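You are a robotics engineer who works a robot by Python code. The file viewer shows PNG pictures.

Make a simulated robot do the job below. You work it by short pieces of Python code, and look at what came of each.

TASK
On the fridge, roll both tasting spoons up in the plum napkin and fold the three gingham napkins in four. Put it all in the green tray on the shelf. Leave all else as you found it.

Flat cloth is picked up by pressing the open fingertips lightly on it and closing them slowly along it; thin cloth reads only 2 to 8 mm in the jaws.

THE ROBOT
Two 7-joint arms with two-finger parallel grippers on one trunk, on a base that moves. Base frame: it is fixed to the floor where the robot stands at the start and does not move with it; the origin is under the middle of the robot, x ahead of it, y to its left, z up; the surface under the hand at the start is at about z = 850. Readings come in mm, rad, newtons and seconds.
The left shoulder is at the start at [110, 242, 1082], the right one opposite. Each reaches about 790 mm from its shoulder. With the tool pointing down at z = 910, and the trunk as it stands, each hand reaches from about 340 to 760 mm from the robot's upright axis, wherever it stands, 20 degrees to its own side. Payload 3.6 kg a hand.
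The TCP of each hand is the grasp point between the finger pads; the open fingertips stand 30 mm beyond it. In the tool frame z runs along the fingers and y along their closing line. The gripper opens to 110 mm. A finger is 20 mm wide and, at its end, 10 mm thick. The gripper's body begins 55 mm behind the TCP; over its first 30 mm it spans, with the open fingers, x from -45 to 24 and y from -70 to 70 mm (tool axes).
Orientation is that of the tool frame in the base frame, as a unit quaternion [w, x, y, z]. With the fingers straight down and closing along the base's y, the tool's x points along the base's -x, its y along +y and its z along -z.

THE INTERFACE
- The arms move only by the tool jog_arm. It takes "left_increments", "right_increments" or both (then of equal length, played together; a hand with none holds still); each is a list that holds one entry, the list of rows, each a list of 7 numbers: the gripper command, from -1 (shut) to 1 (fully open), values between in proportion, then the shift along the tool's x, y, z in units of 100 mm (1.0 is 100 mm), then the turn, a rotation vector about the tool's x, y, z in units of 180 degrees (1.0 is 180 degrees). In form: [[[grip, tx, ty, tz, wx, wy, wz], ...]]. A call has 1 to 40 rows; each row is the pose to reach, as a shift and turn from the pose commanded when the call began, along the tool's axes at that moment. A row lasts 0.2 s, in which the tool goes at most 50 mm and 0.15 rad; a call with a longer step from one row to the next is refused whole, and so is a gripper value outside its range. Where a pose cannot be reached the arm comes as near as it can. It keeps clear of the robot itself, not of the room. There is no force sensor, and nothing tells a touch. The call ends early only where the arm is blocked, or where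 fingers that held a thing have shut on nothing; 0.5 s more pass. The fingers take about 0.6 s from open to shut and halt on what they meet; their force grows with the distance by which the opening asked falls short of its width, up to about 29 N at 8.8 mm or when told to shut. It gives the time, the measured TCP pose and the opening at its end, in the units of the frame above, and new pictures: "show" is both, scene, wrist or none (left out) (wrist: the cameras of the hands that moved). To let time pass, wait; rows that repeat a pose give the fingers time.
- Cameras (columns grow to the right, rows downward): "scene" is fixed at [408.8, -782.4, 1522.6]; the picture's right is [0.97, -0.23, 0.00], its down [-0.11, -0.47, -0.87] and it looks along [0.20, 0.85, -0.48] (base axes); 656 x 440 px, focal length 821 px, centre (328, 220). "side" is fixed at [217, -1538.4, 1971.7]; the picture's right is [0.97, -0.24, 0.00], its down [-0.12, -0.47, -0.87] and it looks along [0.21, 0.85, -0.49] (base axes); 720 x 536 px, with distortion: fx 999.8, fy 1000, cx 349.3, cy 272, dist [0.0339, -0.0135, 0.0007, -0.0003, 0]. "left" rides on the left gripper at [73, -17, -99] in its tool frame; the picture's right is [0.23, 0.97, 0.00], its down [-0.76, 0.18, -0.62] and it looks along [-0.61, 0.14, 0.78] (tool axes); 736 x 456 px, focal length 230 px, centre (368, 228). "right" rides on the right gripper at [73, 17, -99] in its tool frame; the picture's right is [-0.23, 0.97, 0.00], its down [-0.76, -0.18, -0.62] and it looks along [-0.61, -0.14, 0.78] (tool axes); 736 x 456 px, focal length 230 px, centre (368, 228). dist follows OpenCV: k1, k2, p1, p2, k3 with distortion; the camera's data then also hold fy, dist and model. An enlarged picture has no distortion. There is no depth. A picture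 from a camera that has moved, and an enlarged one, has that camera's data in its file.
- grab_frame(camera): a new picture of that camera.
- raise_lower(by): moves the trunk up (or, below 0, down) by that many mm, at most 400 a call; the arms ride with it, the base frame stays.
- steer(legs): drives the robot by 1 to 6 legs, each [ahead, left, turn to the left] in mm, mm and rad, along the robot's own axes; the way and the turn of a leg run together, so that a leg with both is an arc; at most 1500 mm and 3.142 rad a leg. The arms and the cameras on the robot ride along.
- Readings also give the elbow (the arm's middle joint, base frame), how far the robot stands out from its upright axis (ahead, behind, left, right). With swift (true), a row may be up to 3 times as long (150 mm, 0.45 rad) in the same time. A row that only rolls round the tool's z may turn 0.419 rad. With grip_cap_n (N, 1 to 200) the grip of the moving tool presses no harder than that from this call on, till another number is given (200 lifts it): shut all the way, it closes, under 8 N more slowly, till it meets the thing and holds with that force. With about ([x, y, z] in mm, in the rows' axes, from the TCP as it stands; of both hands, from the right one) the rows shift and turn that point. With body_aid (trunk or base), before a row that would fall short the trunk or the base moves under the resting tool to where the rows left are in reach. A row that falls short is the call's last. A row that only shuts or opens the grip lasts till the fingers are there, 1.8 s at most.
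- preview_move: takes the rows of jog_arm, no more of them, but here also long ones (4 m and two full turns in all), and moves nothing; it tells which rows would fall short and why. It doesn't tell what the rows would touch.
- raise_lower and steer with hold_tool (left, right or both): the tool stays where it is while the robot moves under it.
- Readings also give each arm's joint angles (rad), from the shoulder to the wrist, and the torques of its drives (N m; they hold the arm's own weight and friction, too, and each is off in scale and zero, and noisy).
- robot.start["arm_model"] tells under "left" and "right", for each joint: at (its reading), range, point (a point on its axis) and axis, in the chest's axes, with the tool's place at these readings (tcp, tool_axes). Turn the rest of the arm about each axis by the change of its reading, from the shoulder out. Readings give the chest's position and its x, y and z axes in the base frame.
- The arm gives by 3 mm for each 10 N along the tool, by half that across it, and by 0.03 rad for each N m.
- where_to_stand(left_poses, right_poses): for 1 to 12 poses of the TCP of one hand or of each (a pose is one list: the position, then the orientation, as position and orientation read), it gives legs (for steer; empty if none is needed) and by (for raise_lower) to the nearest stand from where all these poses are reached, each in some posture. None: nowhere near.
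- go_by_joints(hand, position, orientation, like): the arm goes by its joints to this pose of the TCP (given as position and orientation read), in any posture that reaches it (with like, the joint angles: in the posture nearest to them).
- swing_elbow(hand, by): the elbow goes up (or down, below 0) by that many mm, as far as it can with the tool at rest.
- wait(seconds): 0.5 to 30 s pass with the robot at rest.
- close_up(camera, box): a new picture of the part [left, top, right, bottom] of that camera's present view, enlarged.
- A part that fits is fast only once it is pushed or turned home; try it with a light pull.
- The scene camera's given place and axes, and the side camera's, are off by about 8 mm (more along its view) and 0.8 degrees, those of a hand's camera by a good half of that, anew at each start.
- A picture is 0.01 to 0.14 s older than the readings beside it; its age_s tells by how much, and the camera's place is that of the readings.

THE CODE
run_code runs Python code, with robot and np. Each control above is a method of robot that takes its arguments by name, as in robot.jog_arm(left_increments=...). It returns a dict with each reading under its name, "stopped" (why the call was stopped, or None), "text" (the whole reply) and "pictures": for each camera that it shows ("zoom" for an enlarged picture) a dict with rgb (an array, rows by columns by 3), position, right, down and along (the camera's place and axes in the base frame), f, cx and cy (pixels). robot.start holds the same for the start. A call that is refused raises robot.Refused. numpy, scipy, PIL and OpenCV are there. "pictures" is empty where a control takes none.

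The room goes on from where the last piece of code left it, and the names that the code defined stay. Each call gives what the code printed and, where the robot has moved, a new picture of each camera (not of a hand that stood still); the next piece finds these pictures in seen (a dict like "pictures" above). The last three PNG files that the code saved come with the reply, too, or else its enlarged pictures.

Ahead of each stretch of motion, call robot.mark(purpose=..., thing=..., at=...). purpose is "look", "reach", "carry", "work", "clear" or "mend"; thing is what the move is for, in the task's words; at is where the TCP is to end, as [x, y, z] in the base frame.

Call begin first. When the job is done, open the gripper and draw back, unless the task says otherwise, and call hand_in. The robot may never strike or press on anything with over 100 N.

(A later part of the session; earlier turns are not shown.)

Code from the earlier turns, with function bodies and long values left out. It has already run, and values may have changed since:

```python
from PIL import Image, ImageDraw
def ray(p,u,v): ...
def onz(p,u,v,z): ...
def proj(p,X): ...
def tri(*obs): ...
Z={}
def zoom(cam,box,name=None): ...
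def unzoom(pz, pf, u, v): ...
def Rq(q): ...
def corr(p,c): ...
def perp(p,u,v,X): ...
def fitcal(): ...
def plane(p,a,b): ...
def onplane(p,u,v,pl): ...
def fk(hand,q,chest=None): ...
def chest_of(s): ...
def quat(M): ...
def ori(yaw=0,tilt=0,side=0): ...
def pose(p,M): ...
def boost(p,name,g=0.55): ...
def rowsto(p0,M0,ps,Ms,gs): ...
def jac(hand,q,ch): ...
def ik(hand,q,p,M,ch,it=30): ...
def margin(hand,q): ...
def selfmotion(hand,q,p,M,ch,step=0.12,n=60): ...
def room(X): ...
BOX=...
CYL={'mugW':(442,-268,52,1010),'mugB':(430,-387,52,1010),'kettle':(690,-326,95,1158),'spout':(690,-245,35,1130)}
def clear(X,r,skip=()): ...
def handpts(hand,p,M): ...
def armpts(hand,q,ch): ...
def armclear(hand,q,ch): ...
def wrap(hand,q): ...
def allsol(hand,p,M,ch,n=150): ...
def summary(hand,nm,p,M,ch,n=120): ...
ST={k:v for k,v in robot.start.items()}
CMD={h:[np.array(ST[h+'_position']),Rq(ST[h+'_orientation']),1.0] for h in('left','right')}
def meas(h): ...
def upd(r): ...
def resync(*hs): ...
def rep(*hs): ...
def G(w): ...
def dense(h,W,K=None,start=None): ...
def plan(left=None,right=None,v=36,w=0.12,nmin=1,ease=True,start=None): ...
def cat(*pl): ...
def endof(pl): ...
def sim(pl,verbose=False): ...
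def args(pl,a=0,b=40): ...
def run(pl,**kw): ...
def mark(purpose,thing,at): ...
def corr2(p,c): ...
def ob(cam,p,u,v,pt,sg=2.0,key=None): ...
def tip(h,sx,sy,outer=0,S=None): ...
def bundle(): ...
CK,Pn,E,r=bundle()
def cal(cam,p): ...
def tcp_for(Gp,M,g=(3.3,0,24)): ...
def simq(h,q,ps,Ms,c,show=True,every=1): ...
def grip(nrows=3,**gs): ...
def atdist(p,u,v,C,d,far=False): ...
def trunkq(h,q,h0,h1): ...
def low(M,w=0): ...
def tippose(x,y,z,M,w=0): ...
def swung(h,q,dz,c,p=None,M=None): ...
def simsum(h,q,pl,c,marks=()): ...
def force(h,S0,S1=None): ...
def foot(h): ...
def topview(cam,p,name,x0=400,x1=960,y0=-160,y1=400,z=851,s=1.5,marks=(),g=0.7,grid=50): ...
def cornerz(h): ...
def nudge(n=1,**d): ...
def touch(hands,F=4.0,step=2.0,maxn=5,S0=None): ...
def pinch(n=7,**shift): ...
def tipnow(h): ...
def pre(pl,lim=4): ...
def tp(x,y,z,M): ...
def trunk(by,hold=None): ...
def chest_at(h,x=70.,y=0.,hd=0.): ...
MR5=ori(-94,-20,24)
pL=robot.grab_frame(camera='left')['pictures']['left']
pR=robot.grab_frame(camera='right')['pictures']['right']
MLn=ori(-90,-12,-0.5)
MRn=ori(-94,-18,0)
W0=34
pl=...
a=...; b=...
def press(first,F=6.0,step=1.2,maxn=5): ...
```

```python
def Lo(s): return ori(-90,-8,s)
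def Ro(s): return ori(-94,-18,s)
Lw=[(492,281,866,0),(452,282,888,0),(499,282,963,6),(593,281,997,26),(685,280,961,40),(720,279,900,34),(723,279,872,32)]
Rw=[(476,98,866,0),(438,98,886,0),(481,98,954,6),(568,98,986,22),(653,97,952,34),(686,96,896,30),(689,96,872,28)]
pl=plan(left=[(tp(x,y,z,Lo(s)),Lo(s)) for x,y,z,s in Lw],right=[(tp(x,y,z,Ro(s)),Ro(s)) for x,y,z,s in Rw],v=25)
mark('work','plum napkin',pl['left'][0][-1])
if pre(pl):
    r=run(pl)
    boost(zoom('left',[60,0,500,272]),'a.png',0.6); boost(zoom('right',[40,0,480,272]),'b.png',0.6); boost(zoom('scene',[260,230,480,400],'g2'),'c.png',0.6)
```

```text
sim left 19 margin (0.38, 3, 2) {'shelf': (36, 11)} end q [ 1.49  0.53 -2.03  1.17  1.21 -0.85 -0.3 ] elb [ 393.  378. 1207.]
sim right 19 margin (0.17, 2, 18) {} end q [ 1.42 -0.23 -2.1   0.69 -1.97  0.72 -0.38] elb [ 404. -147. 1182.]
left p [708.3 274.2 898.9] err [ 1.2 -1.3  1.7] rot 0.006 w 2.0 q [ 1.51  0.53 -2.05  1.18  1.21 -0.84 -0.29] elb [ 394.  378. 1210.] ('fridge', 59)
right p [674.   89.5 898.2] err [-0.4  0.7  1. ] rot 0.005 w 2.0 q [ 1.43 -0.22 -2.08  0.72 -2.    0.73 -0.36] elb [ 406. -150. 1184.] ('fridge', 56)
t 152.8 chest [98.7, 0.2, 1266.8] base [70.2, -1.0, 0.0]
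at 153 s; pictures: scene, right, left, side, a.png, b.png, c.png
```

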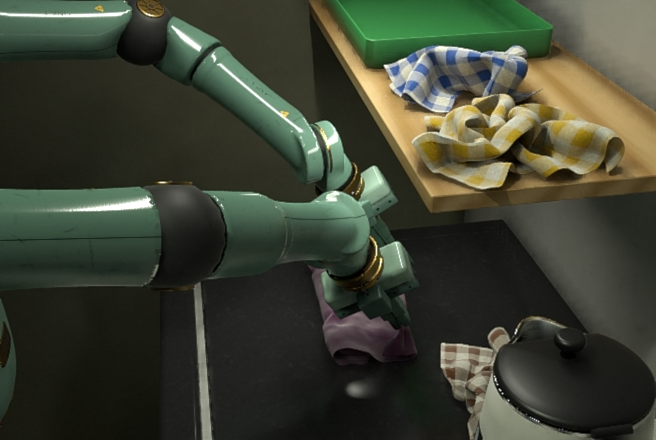

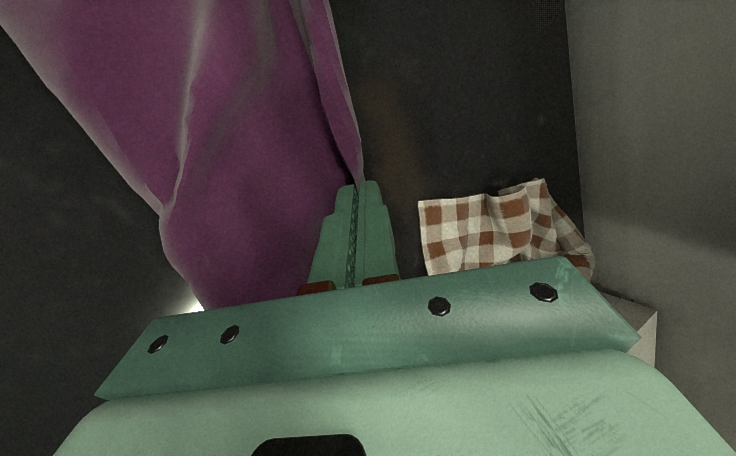

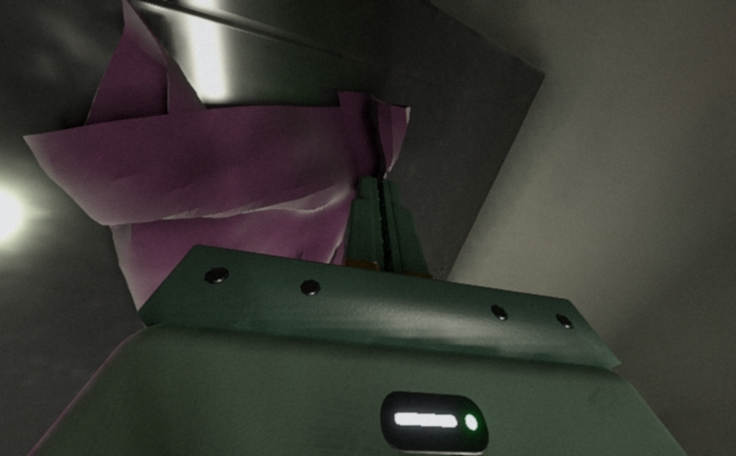

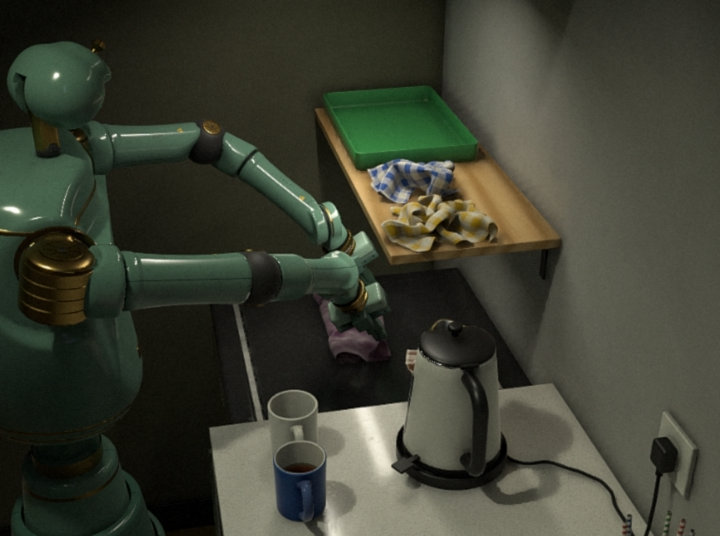

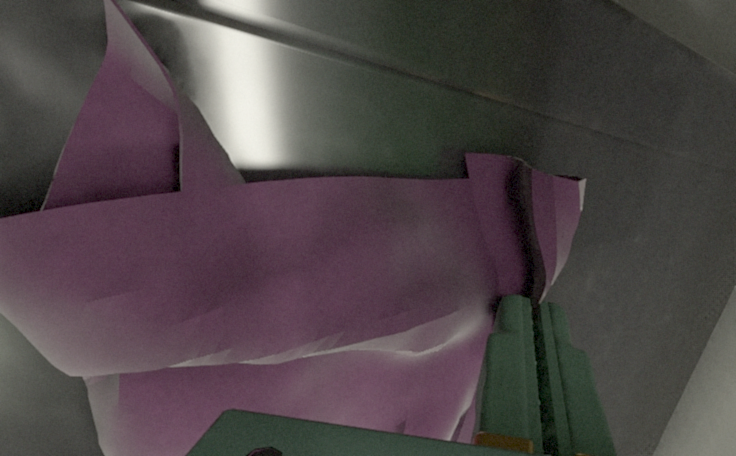

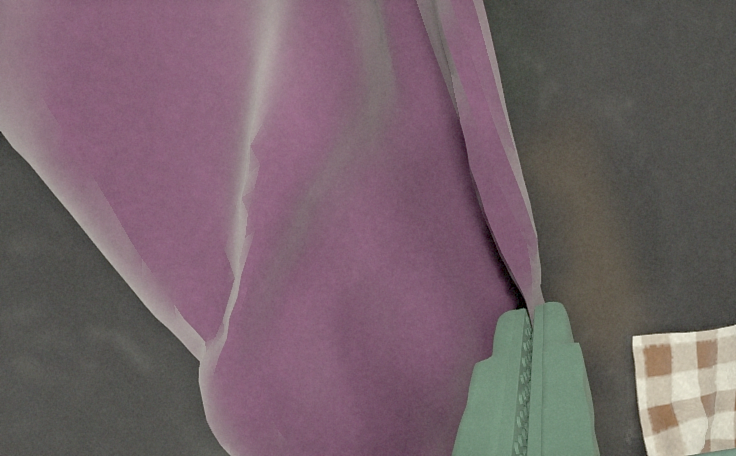

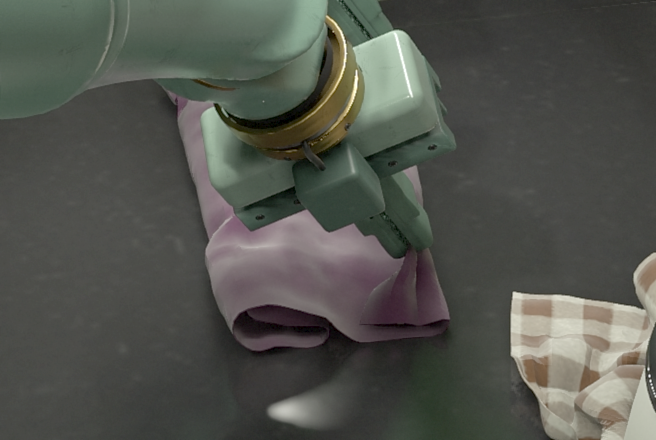

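```python
mark('clear','plum napkin',CMD['left'][0]+[-30,0,25])
pl=plan(left=[(CMD['left'][0]+[3,0,-3],None,G(22))],right=[(CMD['right'][0]+[3,0,-3],None,G(22))],nmin=3,ease=False); r=run(pl)
pl=plan(left=[(tp(712,279,900,Lo(32)),None,G(30)),(tp(620,255,925,ori(-94,6,18)),ori(-94,6,18),G(80))],right=[(tp(678,96,900,Ro(28)),None,G(30)),(tp(590,92,925,ori(-96,-18,14)),ori(-96,-18,14),G(80))],v=30)
mark('reach','rolled plum napkin',pl['left'][0][-1])
if pre(pl):
    r=run(pl)
    a=topview('left',seen_l:=robot.grab_frame(camera='left')['pictures']['left'],None,520,760,20,400,z=858,s=2); b=topview('right',robot.grab_frame(camera='right')['pictures']['right'],None,520,760,0,380,z=860,s=2)
    Image.fromarray(np.vstack([a,b])).save('a.png'); boost(zoom('scene',[260,230,480,400],'g2'),'c.png',0.6); boost(zoom('left',[200,0,640,272]),'b.png',0.6)
```

```text
left p [710.3 276.  894.4] err [0.2 0.5 0.2] rot 0.009 w 21.8 q [ 1.5   0.53 -2.05  1.16  1.22 -0.83 -0.3 ] elb [ 395.  376. 1207.] ('fridge', 54)
right p [676.9  87.8 895.1] err [-0.5 -1.   0.9] rot 0.005 w 21.8 q [ 1.41 -0.22 -2.08  0.69 -1.99  0.72 -0.39] elb [ 404. -148. 1180.] ('fridge', 53)
t 153.9 chest [98.6, 0.4, 1266.7] base [70.3, -1.0, 0.0]
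sim left 6 margin (0.51, 3, 1) {'shelf': (40, 2)} end q [ 1.68  0.81 -2.03  1.61  1.64 -0.97 -0.46] elb [ 353.  449. 1257.]
sim right 6 margin (0.21, 2, 0) {} end q [ 1.66 -0.02 -2.05  1.3  -1.93  0.9  -0.22] elb [ 429. -209. 1252.]
left p [611.6 258.5 953.6] err [ 0.6 -0.1  0.2] rot 0.007 w 79.9 q [ 1.66  0.82 -2.    1.62  1.62 -0.98 -0.45] elb [ 351.  451. 1254.] ('shelf', 51)
right p [581.   83.3 953.4] err [-0.8 -0.5  0.7] rot 0.007 w 79.9 q [ 1.67 -0.02 -2.07  1.31 -1.93  0.89 -0.2 ] elb [ 429. -209. 1256.] ('shelf', 67)
t 155.7 chest [98.5, 0.3, 1267.2] base [70.3, -1.0, 0.0]
at 156 s; pictures: scene, right, left, side, a.png, c.png, b.png
```

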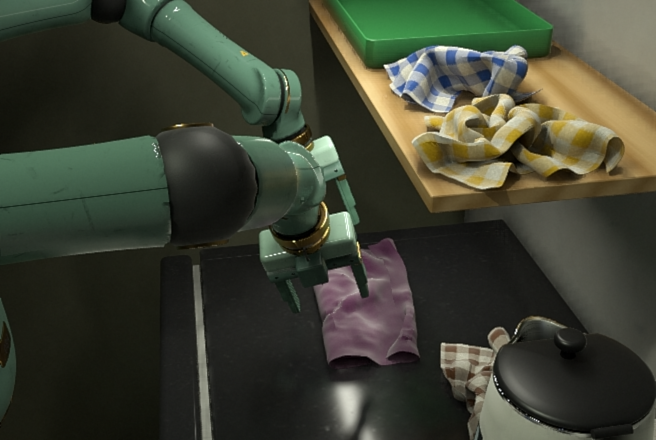

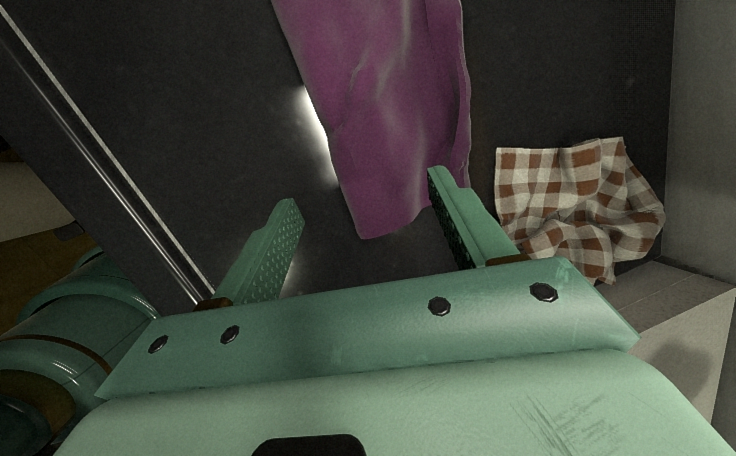

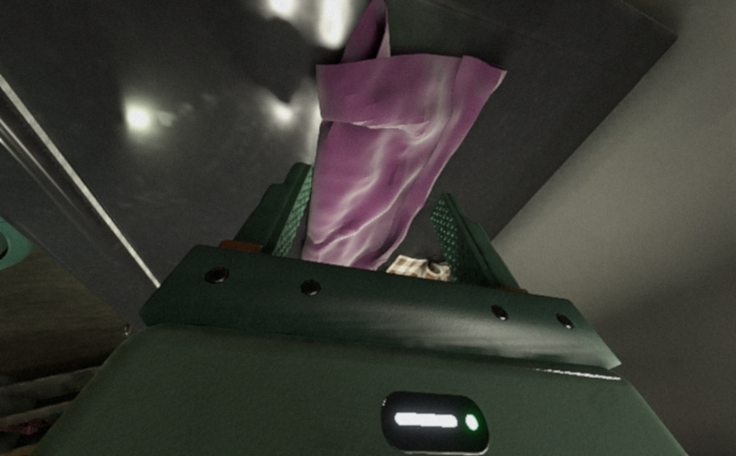

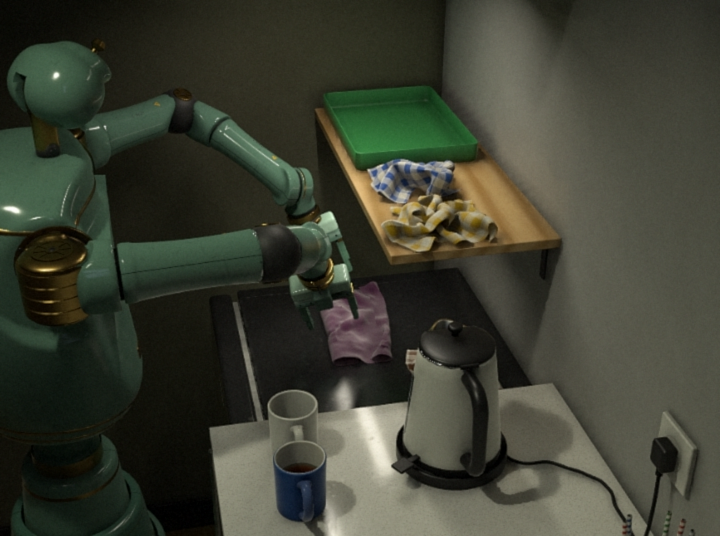

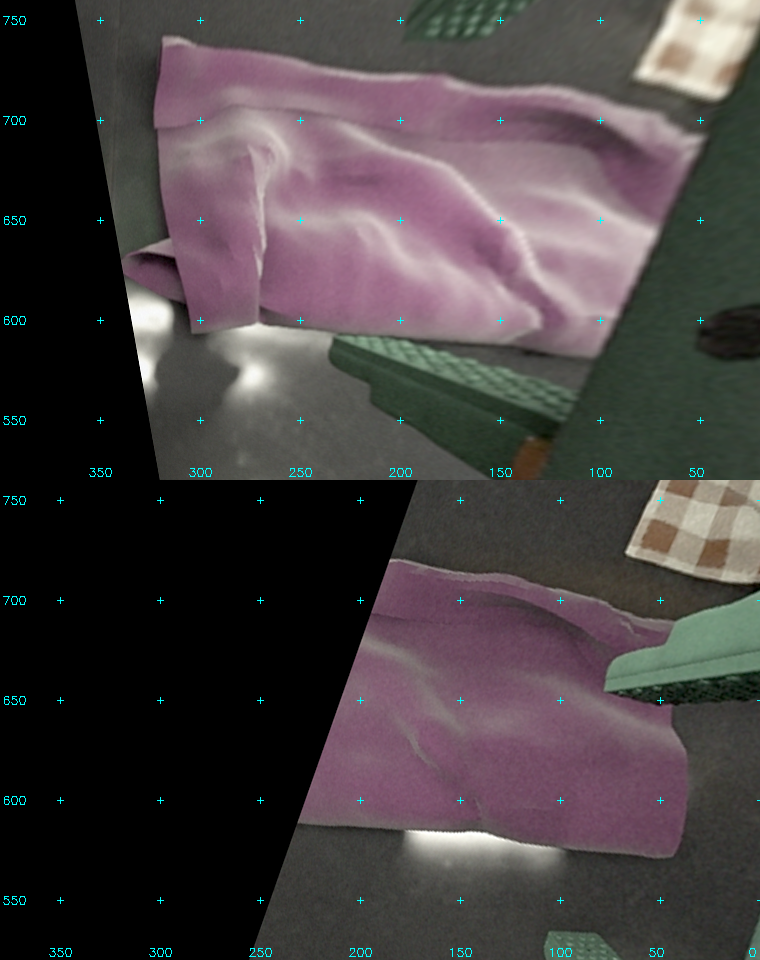

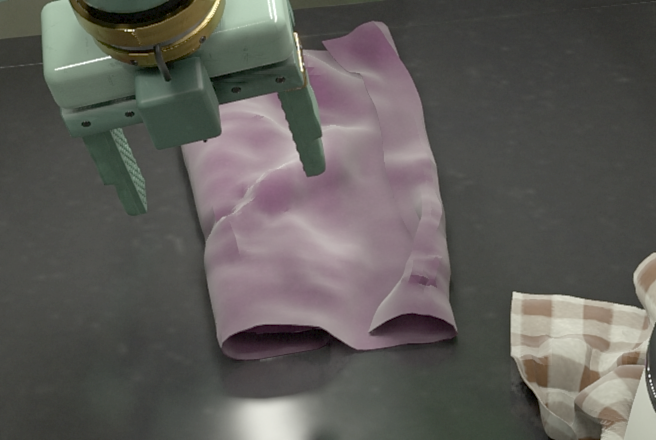

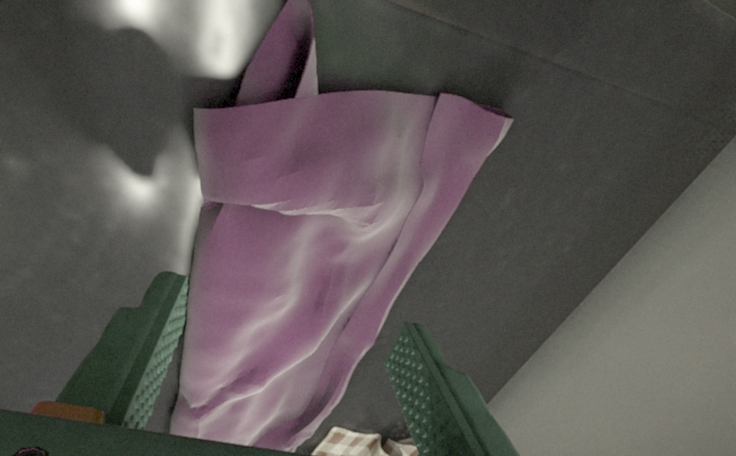

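```python
MLg=ori(-95,10,0); MRk=ori(-80,-16,0)
pl=plan(left=[(tp(616,200,900,ori(-95,9,6)),ori(-95,9,6),G(80)),(tippose(616,184,872,MLg),MLg),(tippose(616,183,849.5,MLg),)],right=[(tp(560,20,945,MRk),ori(-90,-17,8)),(tp(535,-35,965,MRk),MRk),(tp(525,-55,972,MRk),MRk)],v=26)
mark('reach','rolled plum napkin',pl['left'][0][-1])
if pre(pl):
    r=run(pl)
    boost(zoom('scene',[260,230,480,400],'g2'),'b.png',0.6)
    mark('work','rolled plum napkin',pl['left'][0][-1])
    r=run(plan(left=[(None,None,-1)],nmin=8,ease=False))
    boost(zoom('scene',[260,230,480,400],'g2'),'c.png',0.6); boost(zoom('left',[200,0,640,272]),'a.png',0.6)
```

```text
sim left 8 margin (0.57, 3, 0) {'shelf': (16, 4)} end q [ 1.46  0.47 -1.94  1.12  2.1  -1.17 -0.75] elb [ 401.  358. 1200.]
sim right 8 margin (0.42, 2, 0) {'shelf': (40, 5)} end q [ 1.82  0.43 -2.05  1.68 -1.56  1.07 -0.94] elb [ 410. -349. 1299.]
left p [617.  187.8 881.2] err [ 0.5 -0.4  0.4] rot 0.007 w 79.9 q [ 1.46  0.47 -1.93  1.13  2.1  -1.17 -0.75] elb [ 400.  359. 1200.] ('shelf', 47)
right p [ 525.4  -63.4 1001.8] err [-1.  -0.3  1. ] rot 0.002 w 79.9 q [ 1.81  0.44 -2.04  1.69 -1.58  1.08 -0.93] elb [ 409. -351. 1298.] ('shelf', 52)
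t 157.8 chest [98.5, 0.2, 1267.2] base [70.3, -1.0, 0.0]
left p [616.8 188.1 881.4] err [ 0.3 -0.1  0.6] rot 0.007 w 6.6 q [ 1.46  0.47 -1.92  1.12  2.1  -1.18 -0.75] elb [ 400.  359. 1199.] ('shelf', 46)
t 165.8 chest [98.4, 0.1, 1267.2] base [70.3, -1.0, 0.0]
at 168 s; pictures: scene, right, left, side, b.png, c.png, a.png
```

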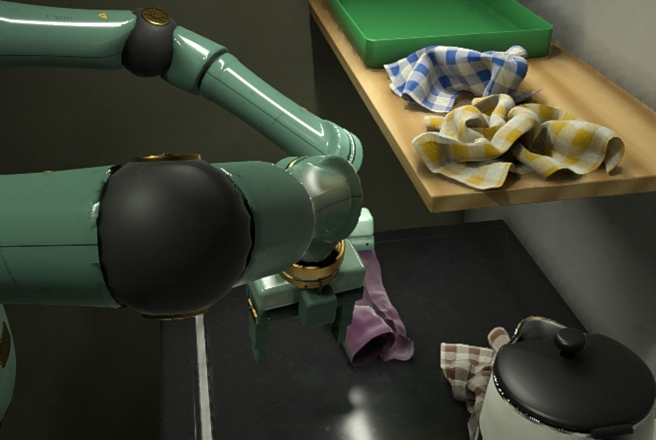

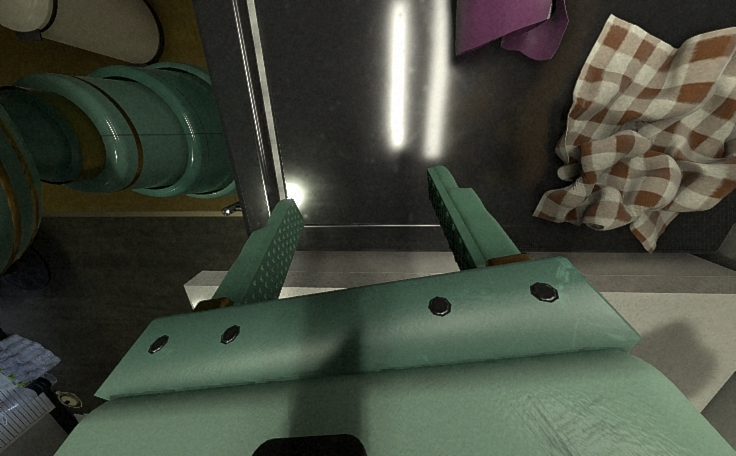

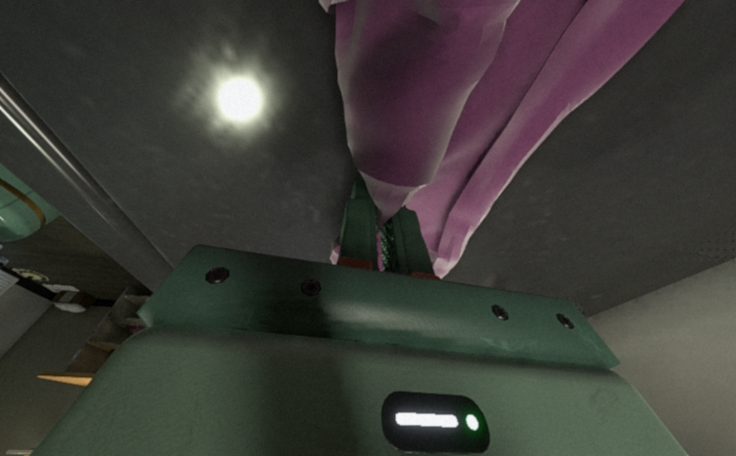

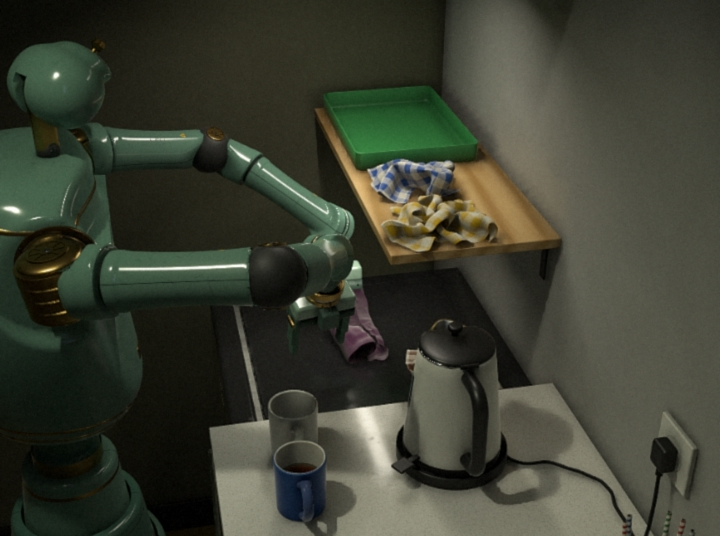

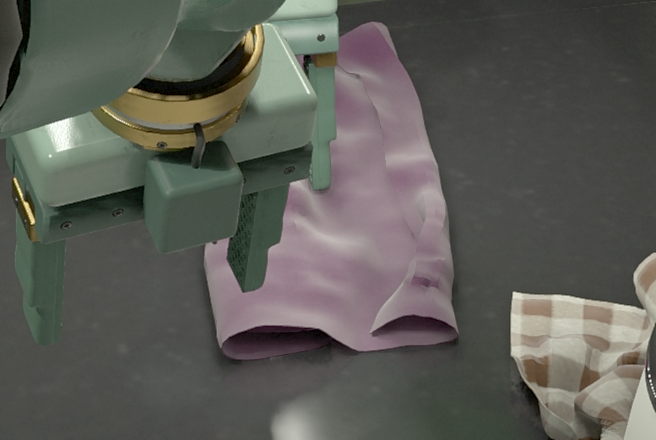

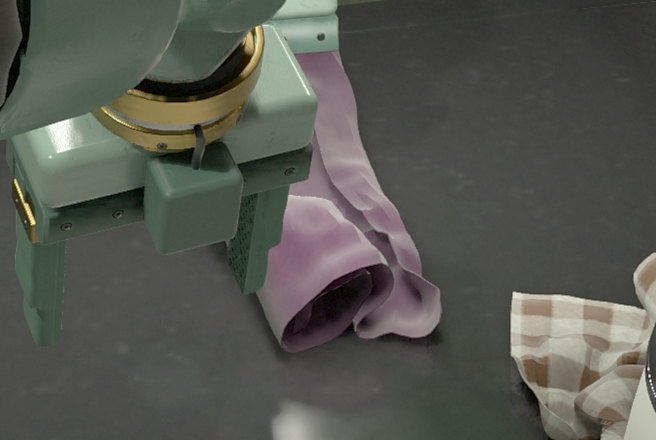

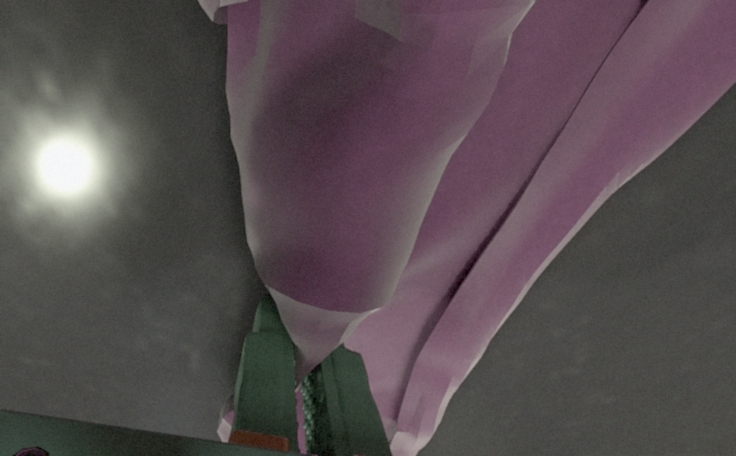

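```python
pl=plan(left=[(tp(590,183,882,MLg),),(tp(535,182,945,MLg),),(tp(505,182,972,MLg),)],v=22)
mark('work','rolled plum napkin',pl['left'][0][-1])
if pre(pl):
    r=run(pl)
    boost(zoom('scene',[180,200,440,400],'g2'),'c.png',0.6); boost(zoom('left',[160,0,600,272]),'a.png',0.6); boost(zoom('right',[150,0,520,200]),'b.png',0.6)
```

```text
sim left 9 margin (0.54, 3, 8) {'shelf': (31, 2)} end q [ 1.81  0.79 -2.03  1.89  2.03 -1.25 -0.28] elb [ 356.  444. 1291.]
left p [ 505.5  188.2 1001. ] err [ 0.   1.  -0.5] rot 0.006 w 5.0 q [ 1.84  0.79 -2.06  1.9   2.04 -1.23 -0.3 ] elb [ 355.  444. 1294.] ('wallL', 78)
t 170.9 chest [98.7, -0.1, 1265.9] base [70.3, -1.0, 0.0]
at 172 s; pictures: scene, left, side, c.png, a.png, b.png
```

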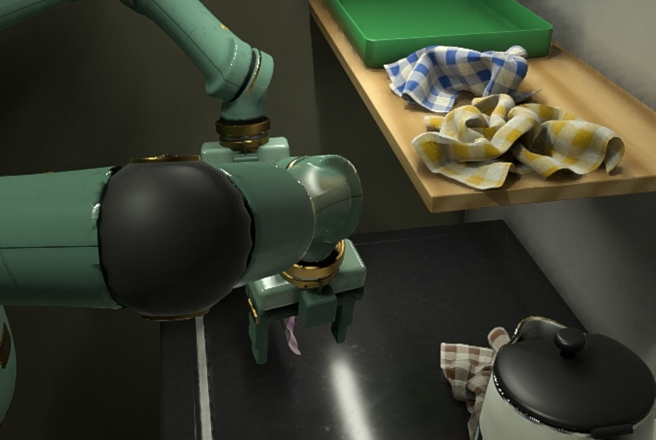

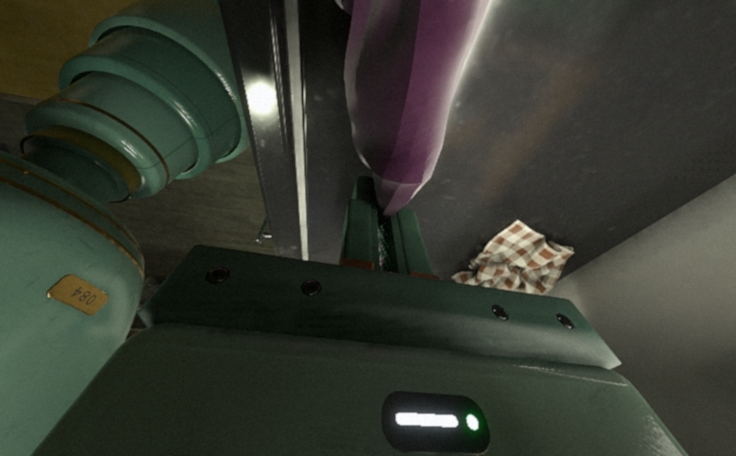

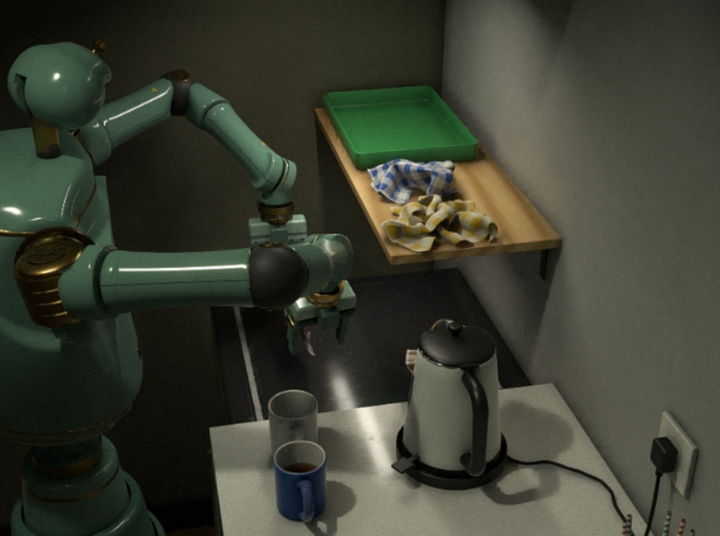

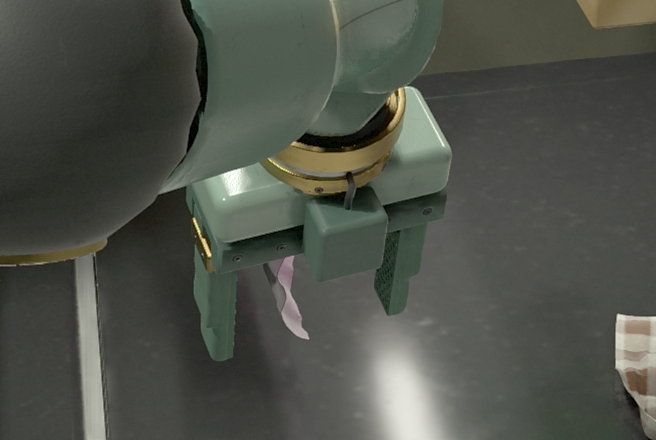

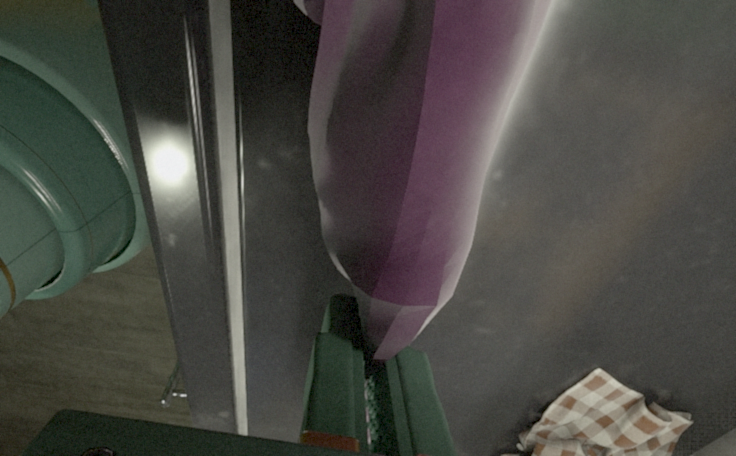

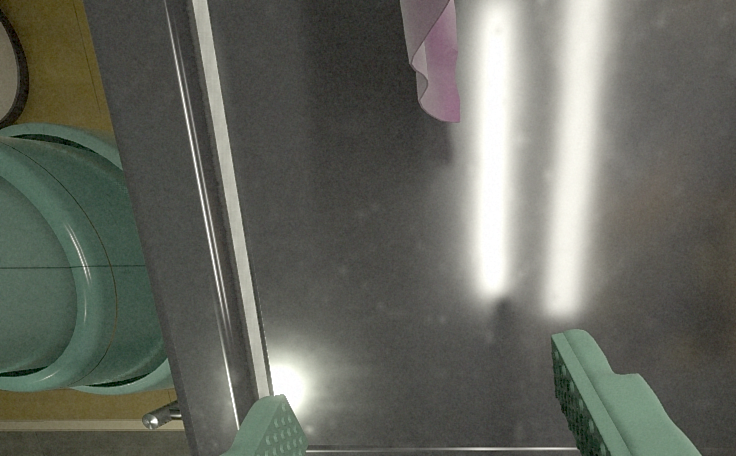

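```python
def Mg(s): return ori(-95,8,s)
pl=plan(left=[(tp(522,182,938,Mg(6)),Mg(6)),(tp(575,182,900,Mg(26)),Mg(26)),(tippose(640,182,853,Mg(43),5),Mg(43))],v=20)
mark('work','rolled plum napkin',pl['left'][0][-1])
if pre(pl):
    r=run(pl)
    boost(zoom('scene',[260,220,480,390],'g2'),'c.png',0.6); boost(zoom('left',[100,0,600,310]),'a.png',0.6); boost(zoom('right',[380,0,620,150]),'b.png',0.6)
```

```text
sim left 10 margin (0.47, 3, 2) {'fridge': (30, 9)} end q [ 1.35  0.7  -1.95  1.67  0.53 -0.84  0.34] elb [ 359.  422. 1177.]
left p [620.  186.7 884.8] err [ 0.1 -0.1  0.2] rot 0.004 w 5.0 q [ 1.34  0.7  -1.93  1.67  0.54 -0.85  0.33] elb [ 357.  423. 1175.] ('fridge', 32)
t 174.6 chest [98.3, -0.0, 1266.6] base [70.2, -1.0, 0.0]
at 175 s; pictures: scene, left, side, c.png, a.png, b.png
```

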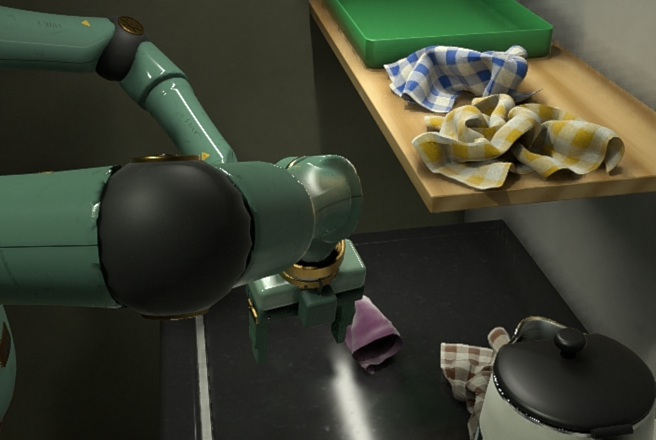

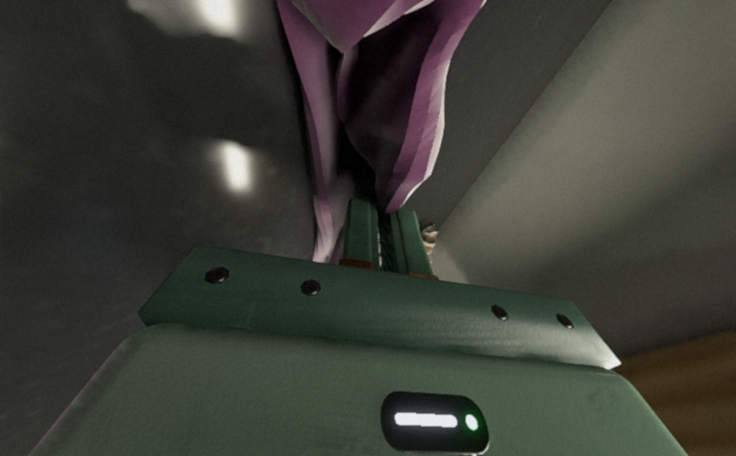

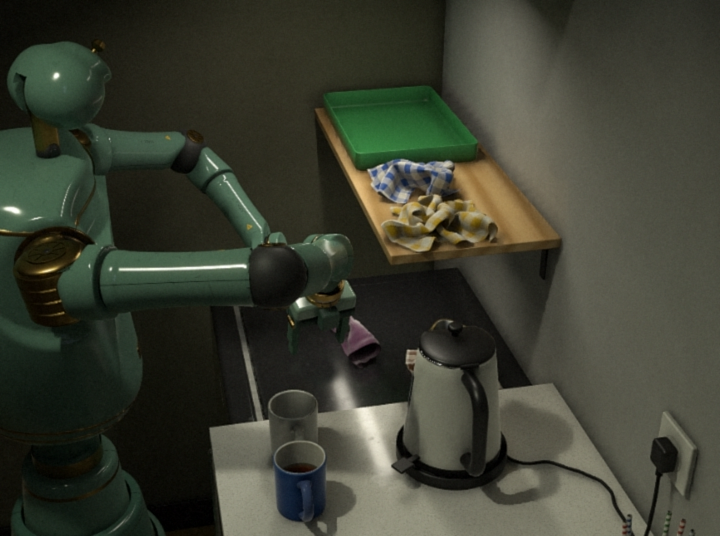

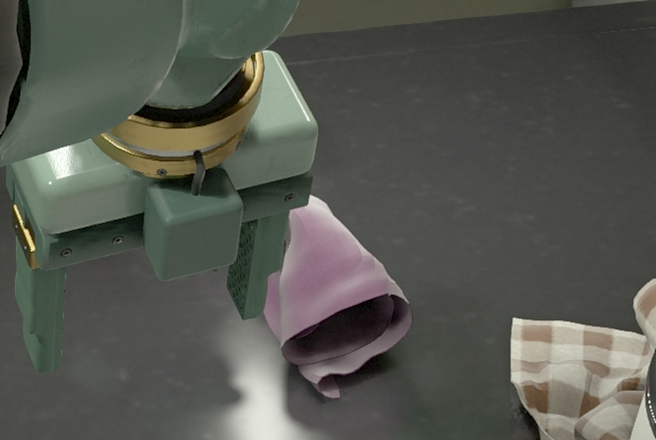

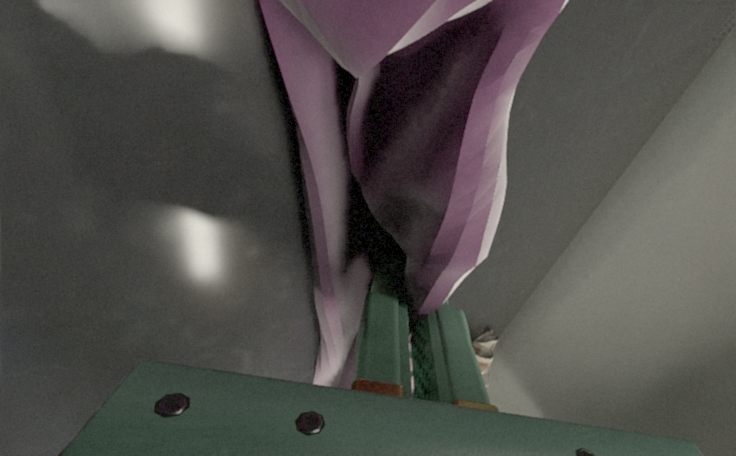

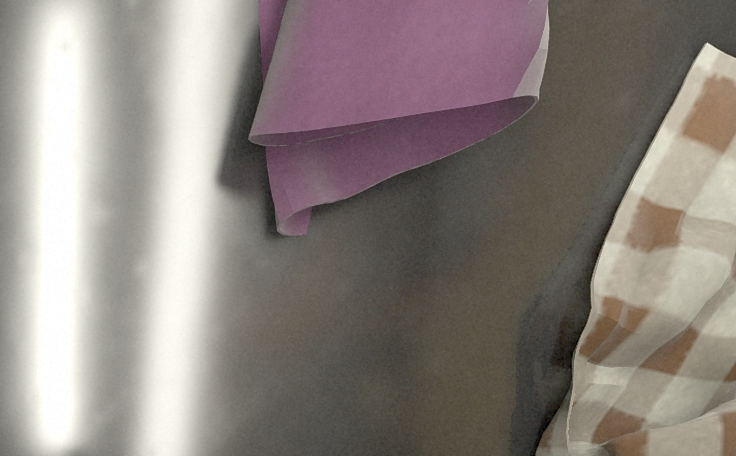

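```python
rep('left','right')
print(BOX); print(CYL); print(CK)
```

```text
left p [620.  186.7 884.8] err [ 0.1 -0.1  0.2] rot 0.004 w 5.0 q [ 1.34  0.7  -1.93  1.67  0.54 -0.85  0.33] elb [ 357.  423. 1175.] ('fridge', 32)
right p [ 525.4  -63.3 1001.2] err [-1.  -0.2  0.4] rot 0.005 w 79.9 q [ 1.81  0.44 -2.04  1.69 -1.58  1.08 -0.93] elb [ 410. -351. 1297.] ('shelf', 53)
t 174.6 chest [98.3, -0.0, 1266.6] base [70.2, -1.0, 0.0]
{'shelf': ([640, -120, 1160], [960, 620, 1186]), 'fridge': ([352, -148, 0], [945, 400, 848]), 'counter': ([320, -1500, 0], [960, -155, 908]), 'wallL': ([-2000, 592, 0], [2000, 900, 3000]), 'wallB': ([945, -2000, 0], [1200, 2000, 3000]), 'tray': ([655, 195, 1186], [925, 585, 1232])}
{'mugW': (442, -268, 52, 1010), 'mugB': (430, -387, 52, 1010), 'kettle': (690, -326, 95, 1158), 'spout': (690, -245, 35, 1130)}
{'scene': array([-1.501, -5.555, 14.04 ,  0.004, -0.02 ,  0.007]), 'side': array([ 0.621,  1.274,  3.074, -0.003,  0.001,  0.003]), 'left': array([-5.029, -0.572,  3.525, -0.004, -0.002,  0.007]), 'right': array([-0.32 , -2.43 ,  4.851, -0.001, -0.001,  0.01 ])}
at 175 s; pictures: none, as the robot has not moved
```

```python
P={c:robot.grab_frame(camera=c)['pictures'][c] for c in('scene','side','left','right')}
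im=np.vstack([P['left']['rgb'],P['right']['rgb']]); Image.fromarray((255*(im/255.)**0.7).astype(np.uint8)).save('a.png')
Image.fromarray(P['scene']['rgb']).resize((1312,880),Image.LANCZOS).save('b.png')
Image.fromarray(P['side']['rgb']).resize((1440,1072),Image.LANCZOS).save('c.png')
```

```text
at 175 s; pictures: a.png, b.png, c.png
```

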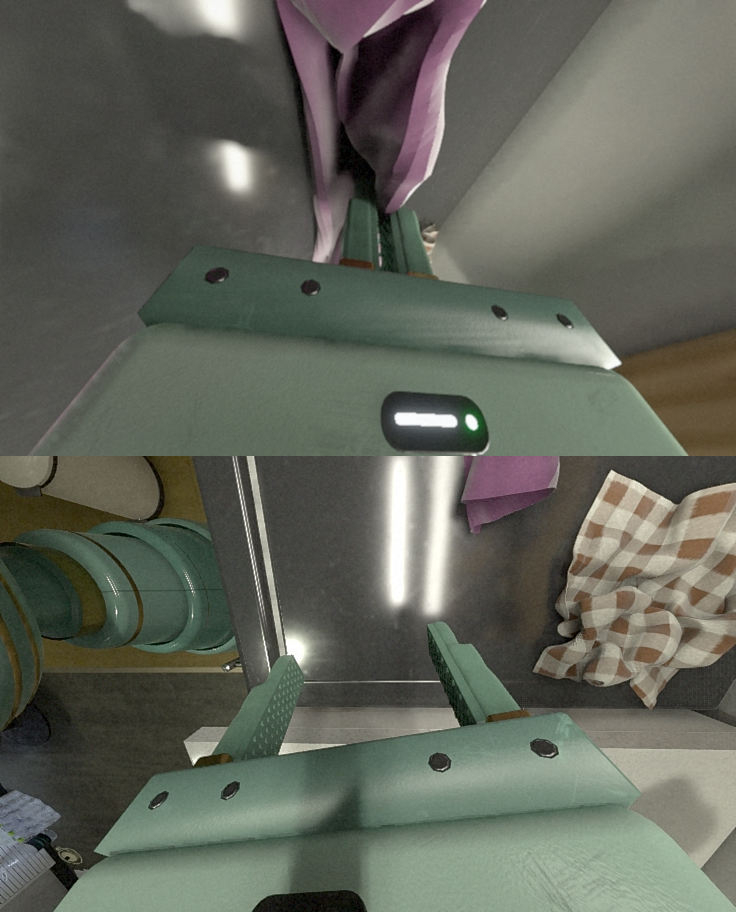

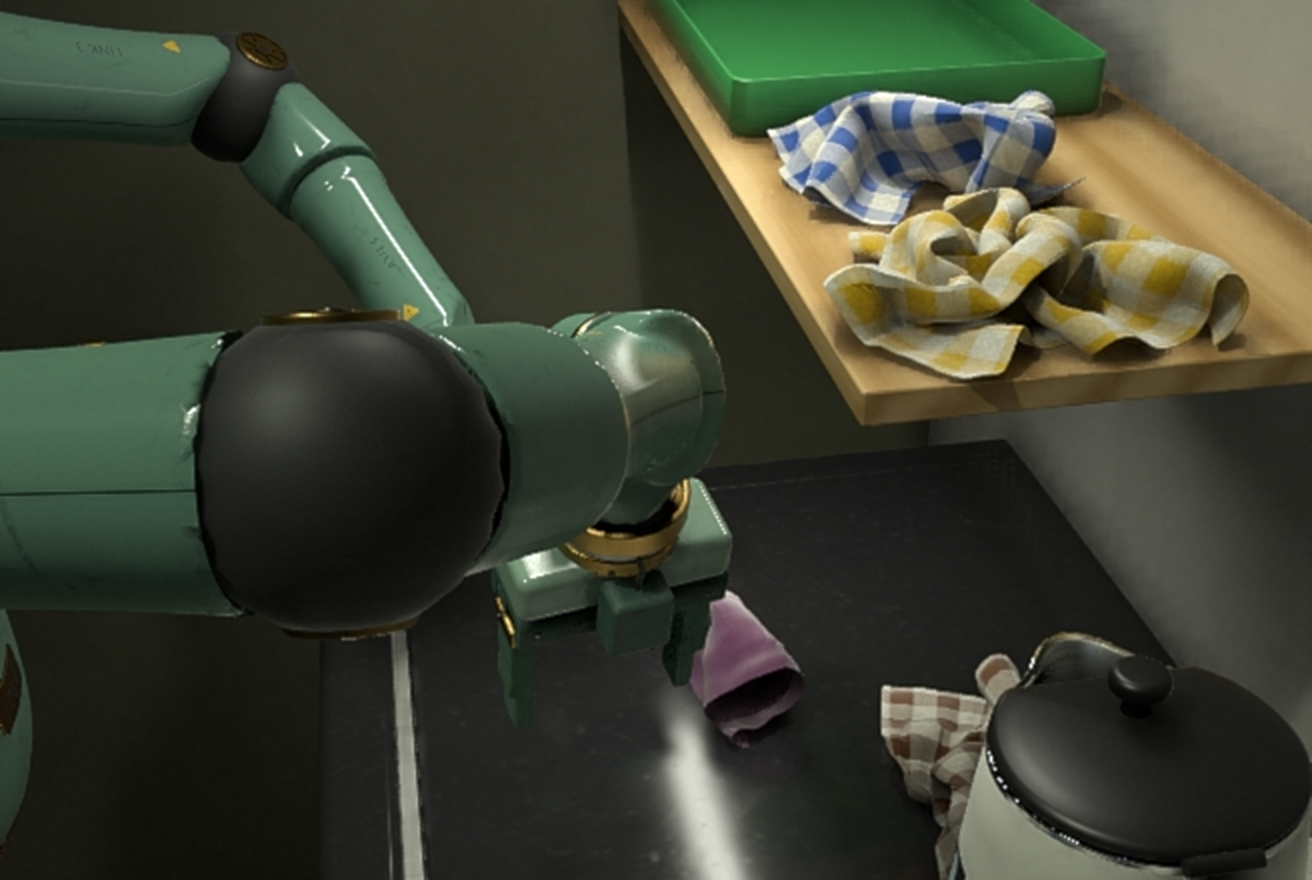

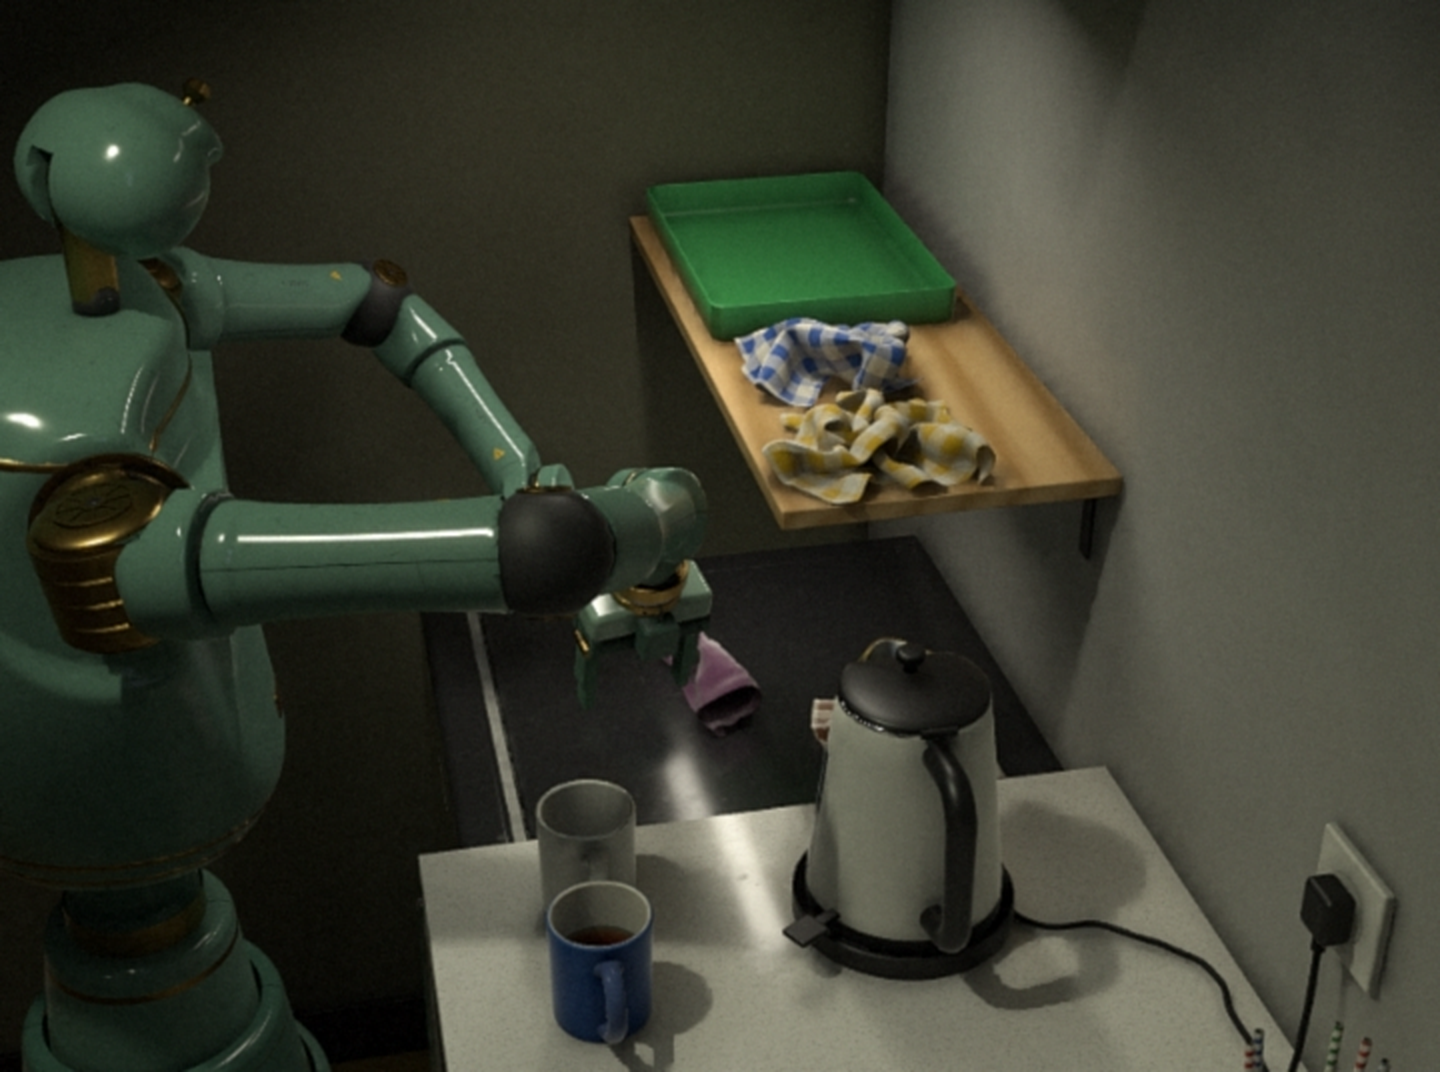

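```python
p1=zoom('side',(305,70,495,185),'tray_side'); p2=zoom('scene',(300,0,570,120),'tray_scene')
boost(p1,'a.png',0.7); boost(p2,'b.png',0.7)
print(p1['rgb'].shape,p2['rgb'].shape)
```

```text
(540, 720, 3) (440, 656, 3)
at 175 s; pictures: a.png, b.png
```

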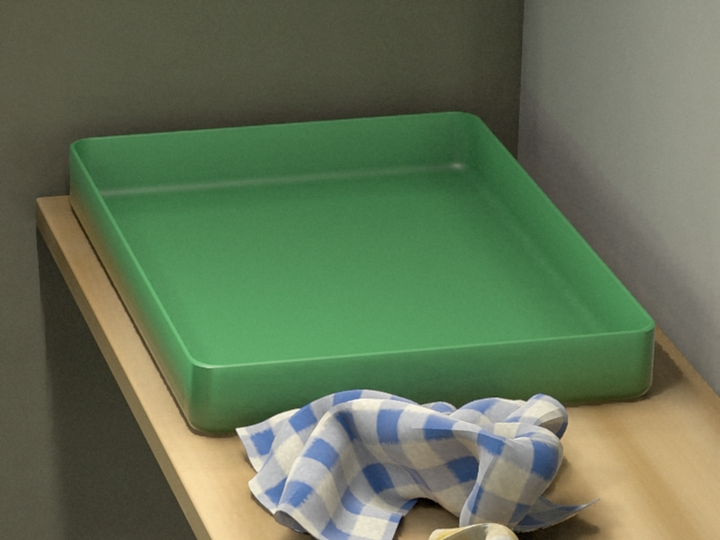

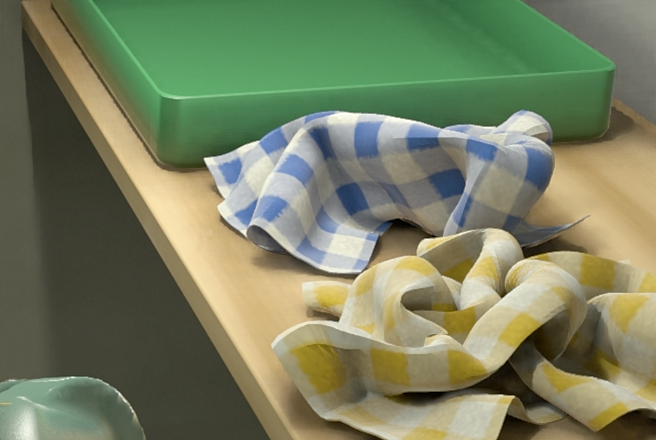

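```python
a=cal('side',Z['tray_side']); b=cal('scene',Z['tray_scene'])
for n,(u,v) in dict(fr_bot=(196,436),br_bot=(652,395),shelf_fl=(38,198)).items(): print(n,onz(a,u,v,1183).round())
for n,(u,v) in dict(fr_bot=(163,170),br_bot=(610,136)).items(): print('scene',n,onz(b,u,v,1183).round())
for z in(1222,1228,1234):
    print(z,[onz(a,u,v,z).round()[:2] for u,v in[(196,368),(660,328),(470,110),(68,140)]],[onz(b,u,v,z).round()[:2] for u,v in[(163,98),(620,67)]])
```

```text
fr_bot [ 670.  210. 1183.]
br_bot [ 917.  202. 1183.]
shelf_fl [ 667.  576. 1183.]
scene fr_bot [ 672.  212. 1183.]
scene br_bot [ 921.  205. 1183.]
1222 [array([669., 207.]), array([918., 199.]), array([930., 556.]), array([683., 564.])] [array([671., 211.]), array([921., 201.])]
1228 [array([666., 193.]), array([912., 185.]), array([925., 539.]), array([680., 547.])] [array([666., 192.]), array([911., 182.])]
1234 [array([662., 179.]), array([907., 171.]), array([919., 523.]), array([676., 530.])] [array([660., 172.]), array([900., 162.])]
at 175 s; pictures: none, as the robot has not moved
```

```python
BOX['tray']=([668,200,1186],[932,565,1222])
p0,M0,g0=CMD['left']
ydir=M0[:,1]*np.sign(M0[2,1])   # closing line, pointing up/away
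print(ydir, M0[:,2])
p1=p0+ydir*11
p2=p1-M0[:,2]*32+[0,0,4]
M3=ori(-93,8,16); p3=tippose(636,183,905,M3,78)
pl=plan(left=[(p0+ydir*2,M0,G(9)),(p1,M0,G(28)),(p2,Mg(38),G(42)),(p3,M3,G(78))],v=18,nmin=8)
print([round(p[2]+low(M,(g+1)*55),1) for p,M,g in zip(*pl['left'])])
if pre(pl):
    mark('clear','plum napkin roll',p3); run(pl)
```

```text
[0.737 0.031 0.675] [ 0.671 -0.161 -0.724]
[np.float64(852.4), np.float64(859.3), np.float64(870.4), np.float64(878.9), np.float64(886.5), np.float64(894.8), np.float64(901.6), np.float64(905.0)]
sim left 8 margin (0.45, 3, 6) {'shelf': (27, 7), 'fridge': (33, 0)} end q [ 1.71  0.58 -2.1   1.49  1.75 -0.92 -0.39] elb [ 392.  393. 1264.]
left p [628.5 187.3 949.1] err [ 0.5 -0.1  0.8] rot 0.007 w 78.2 q [ 1.69  0.59 -2.08  1.5   1.74 -0.94 -0.39] elb [ 391.  395. 1262.] ('shelf', 27)
t 176.7 chest [98.4, -0.0, 1267.0] base [70.2, -1.0, 0.0]
at 177 s; pictures: scene, left, side
```

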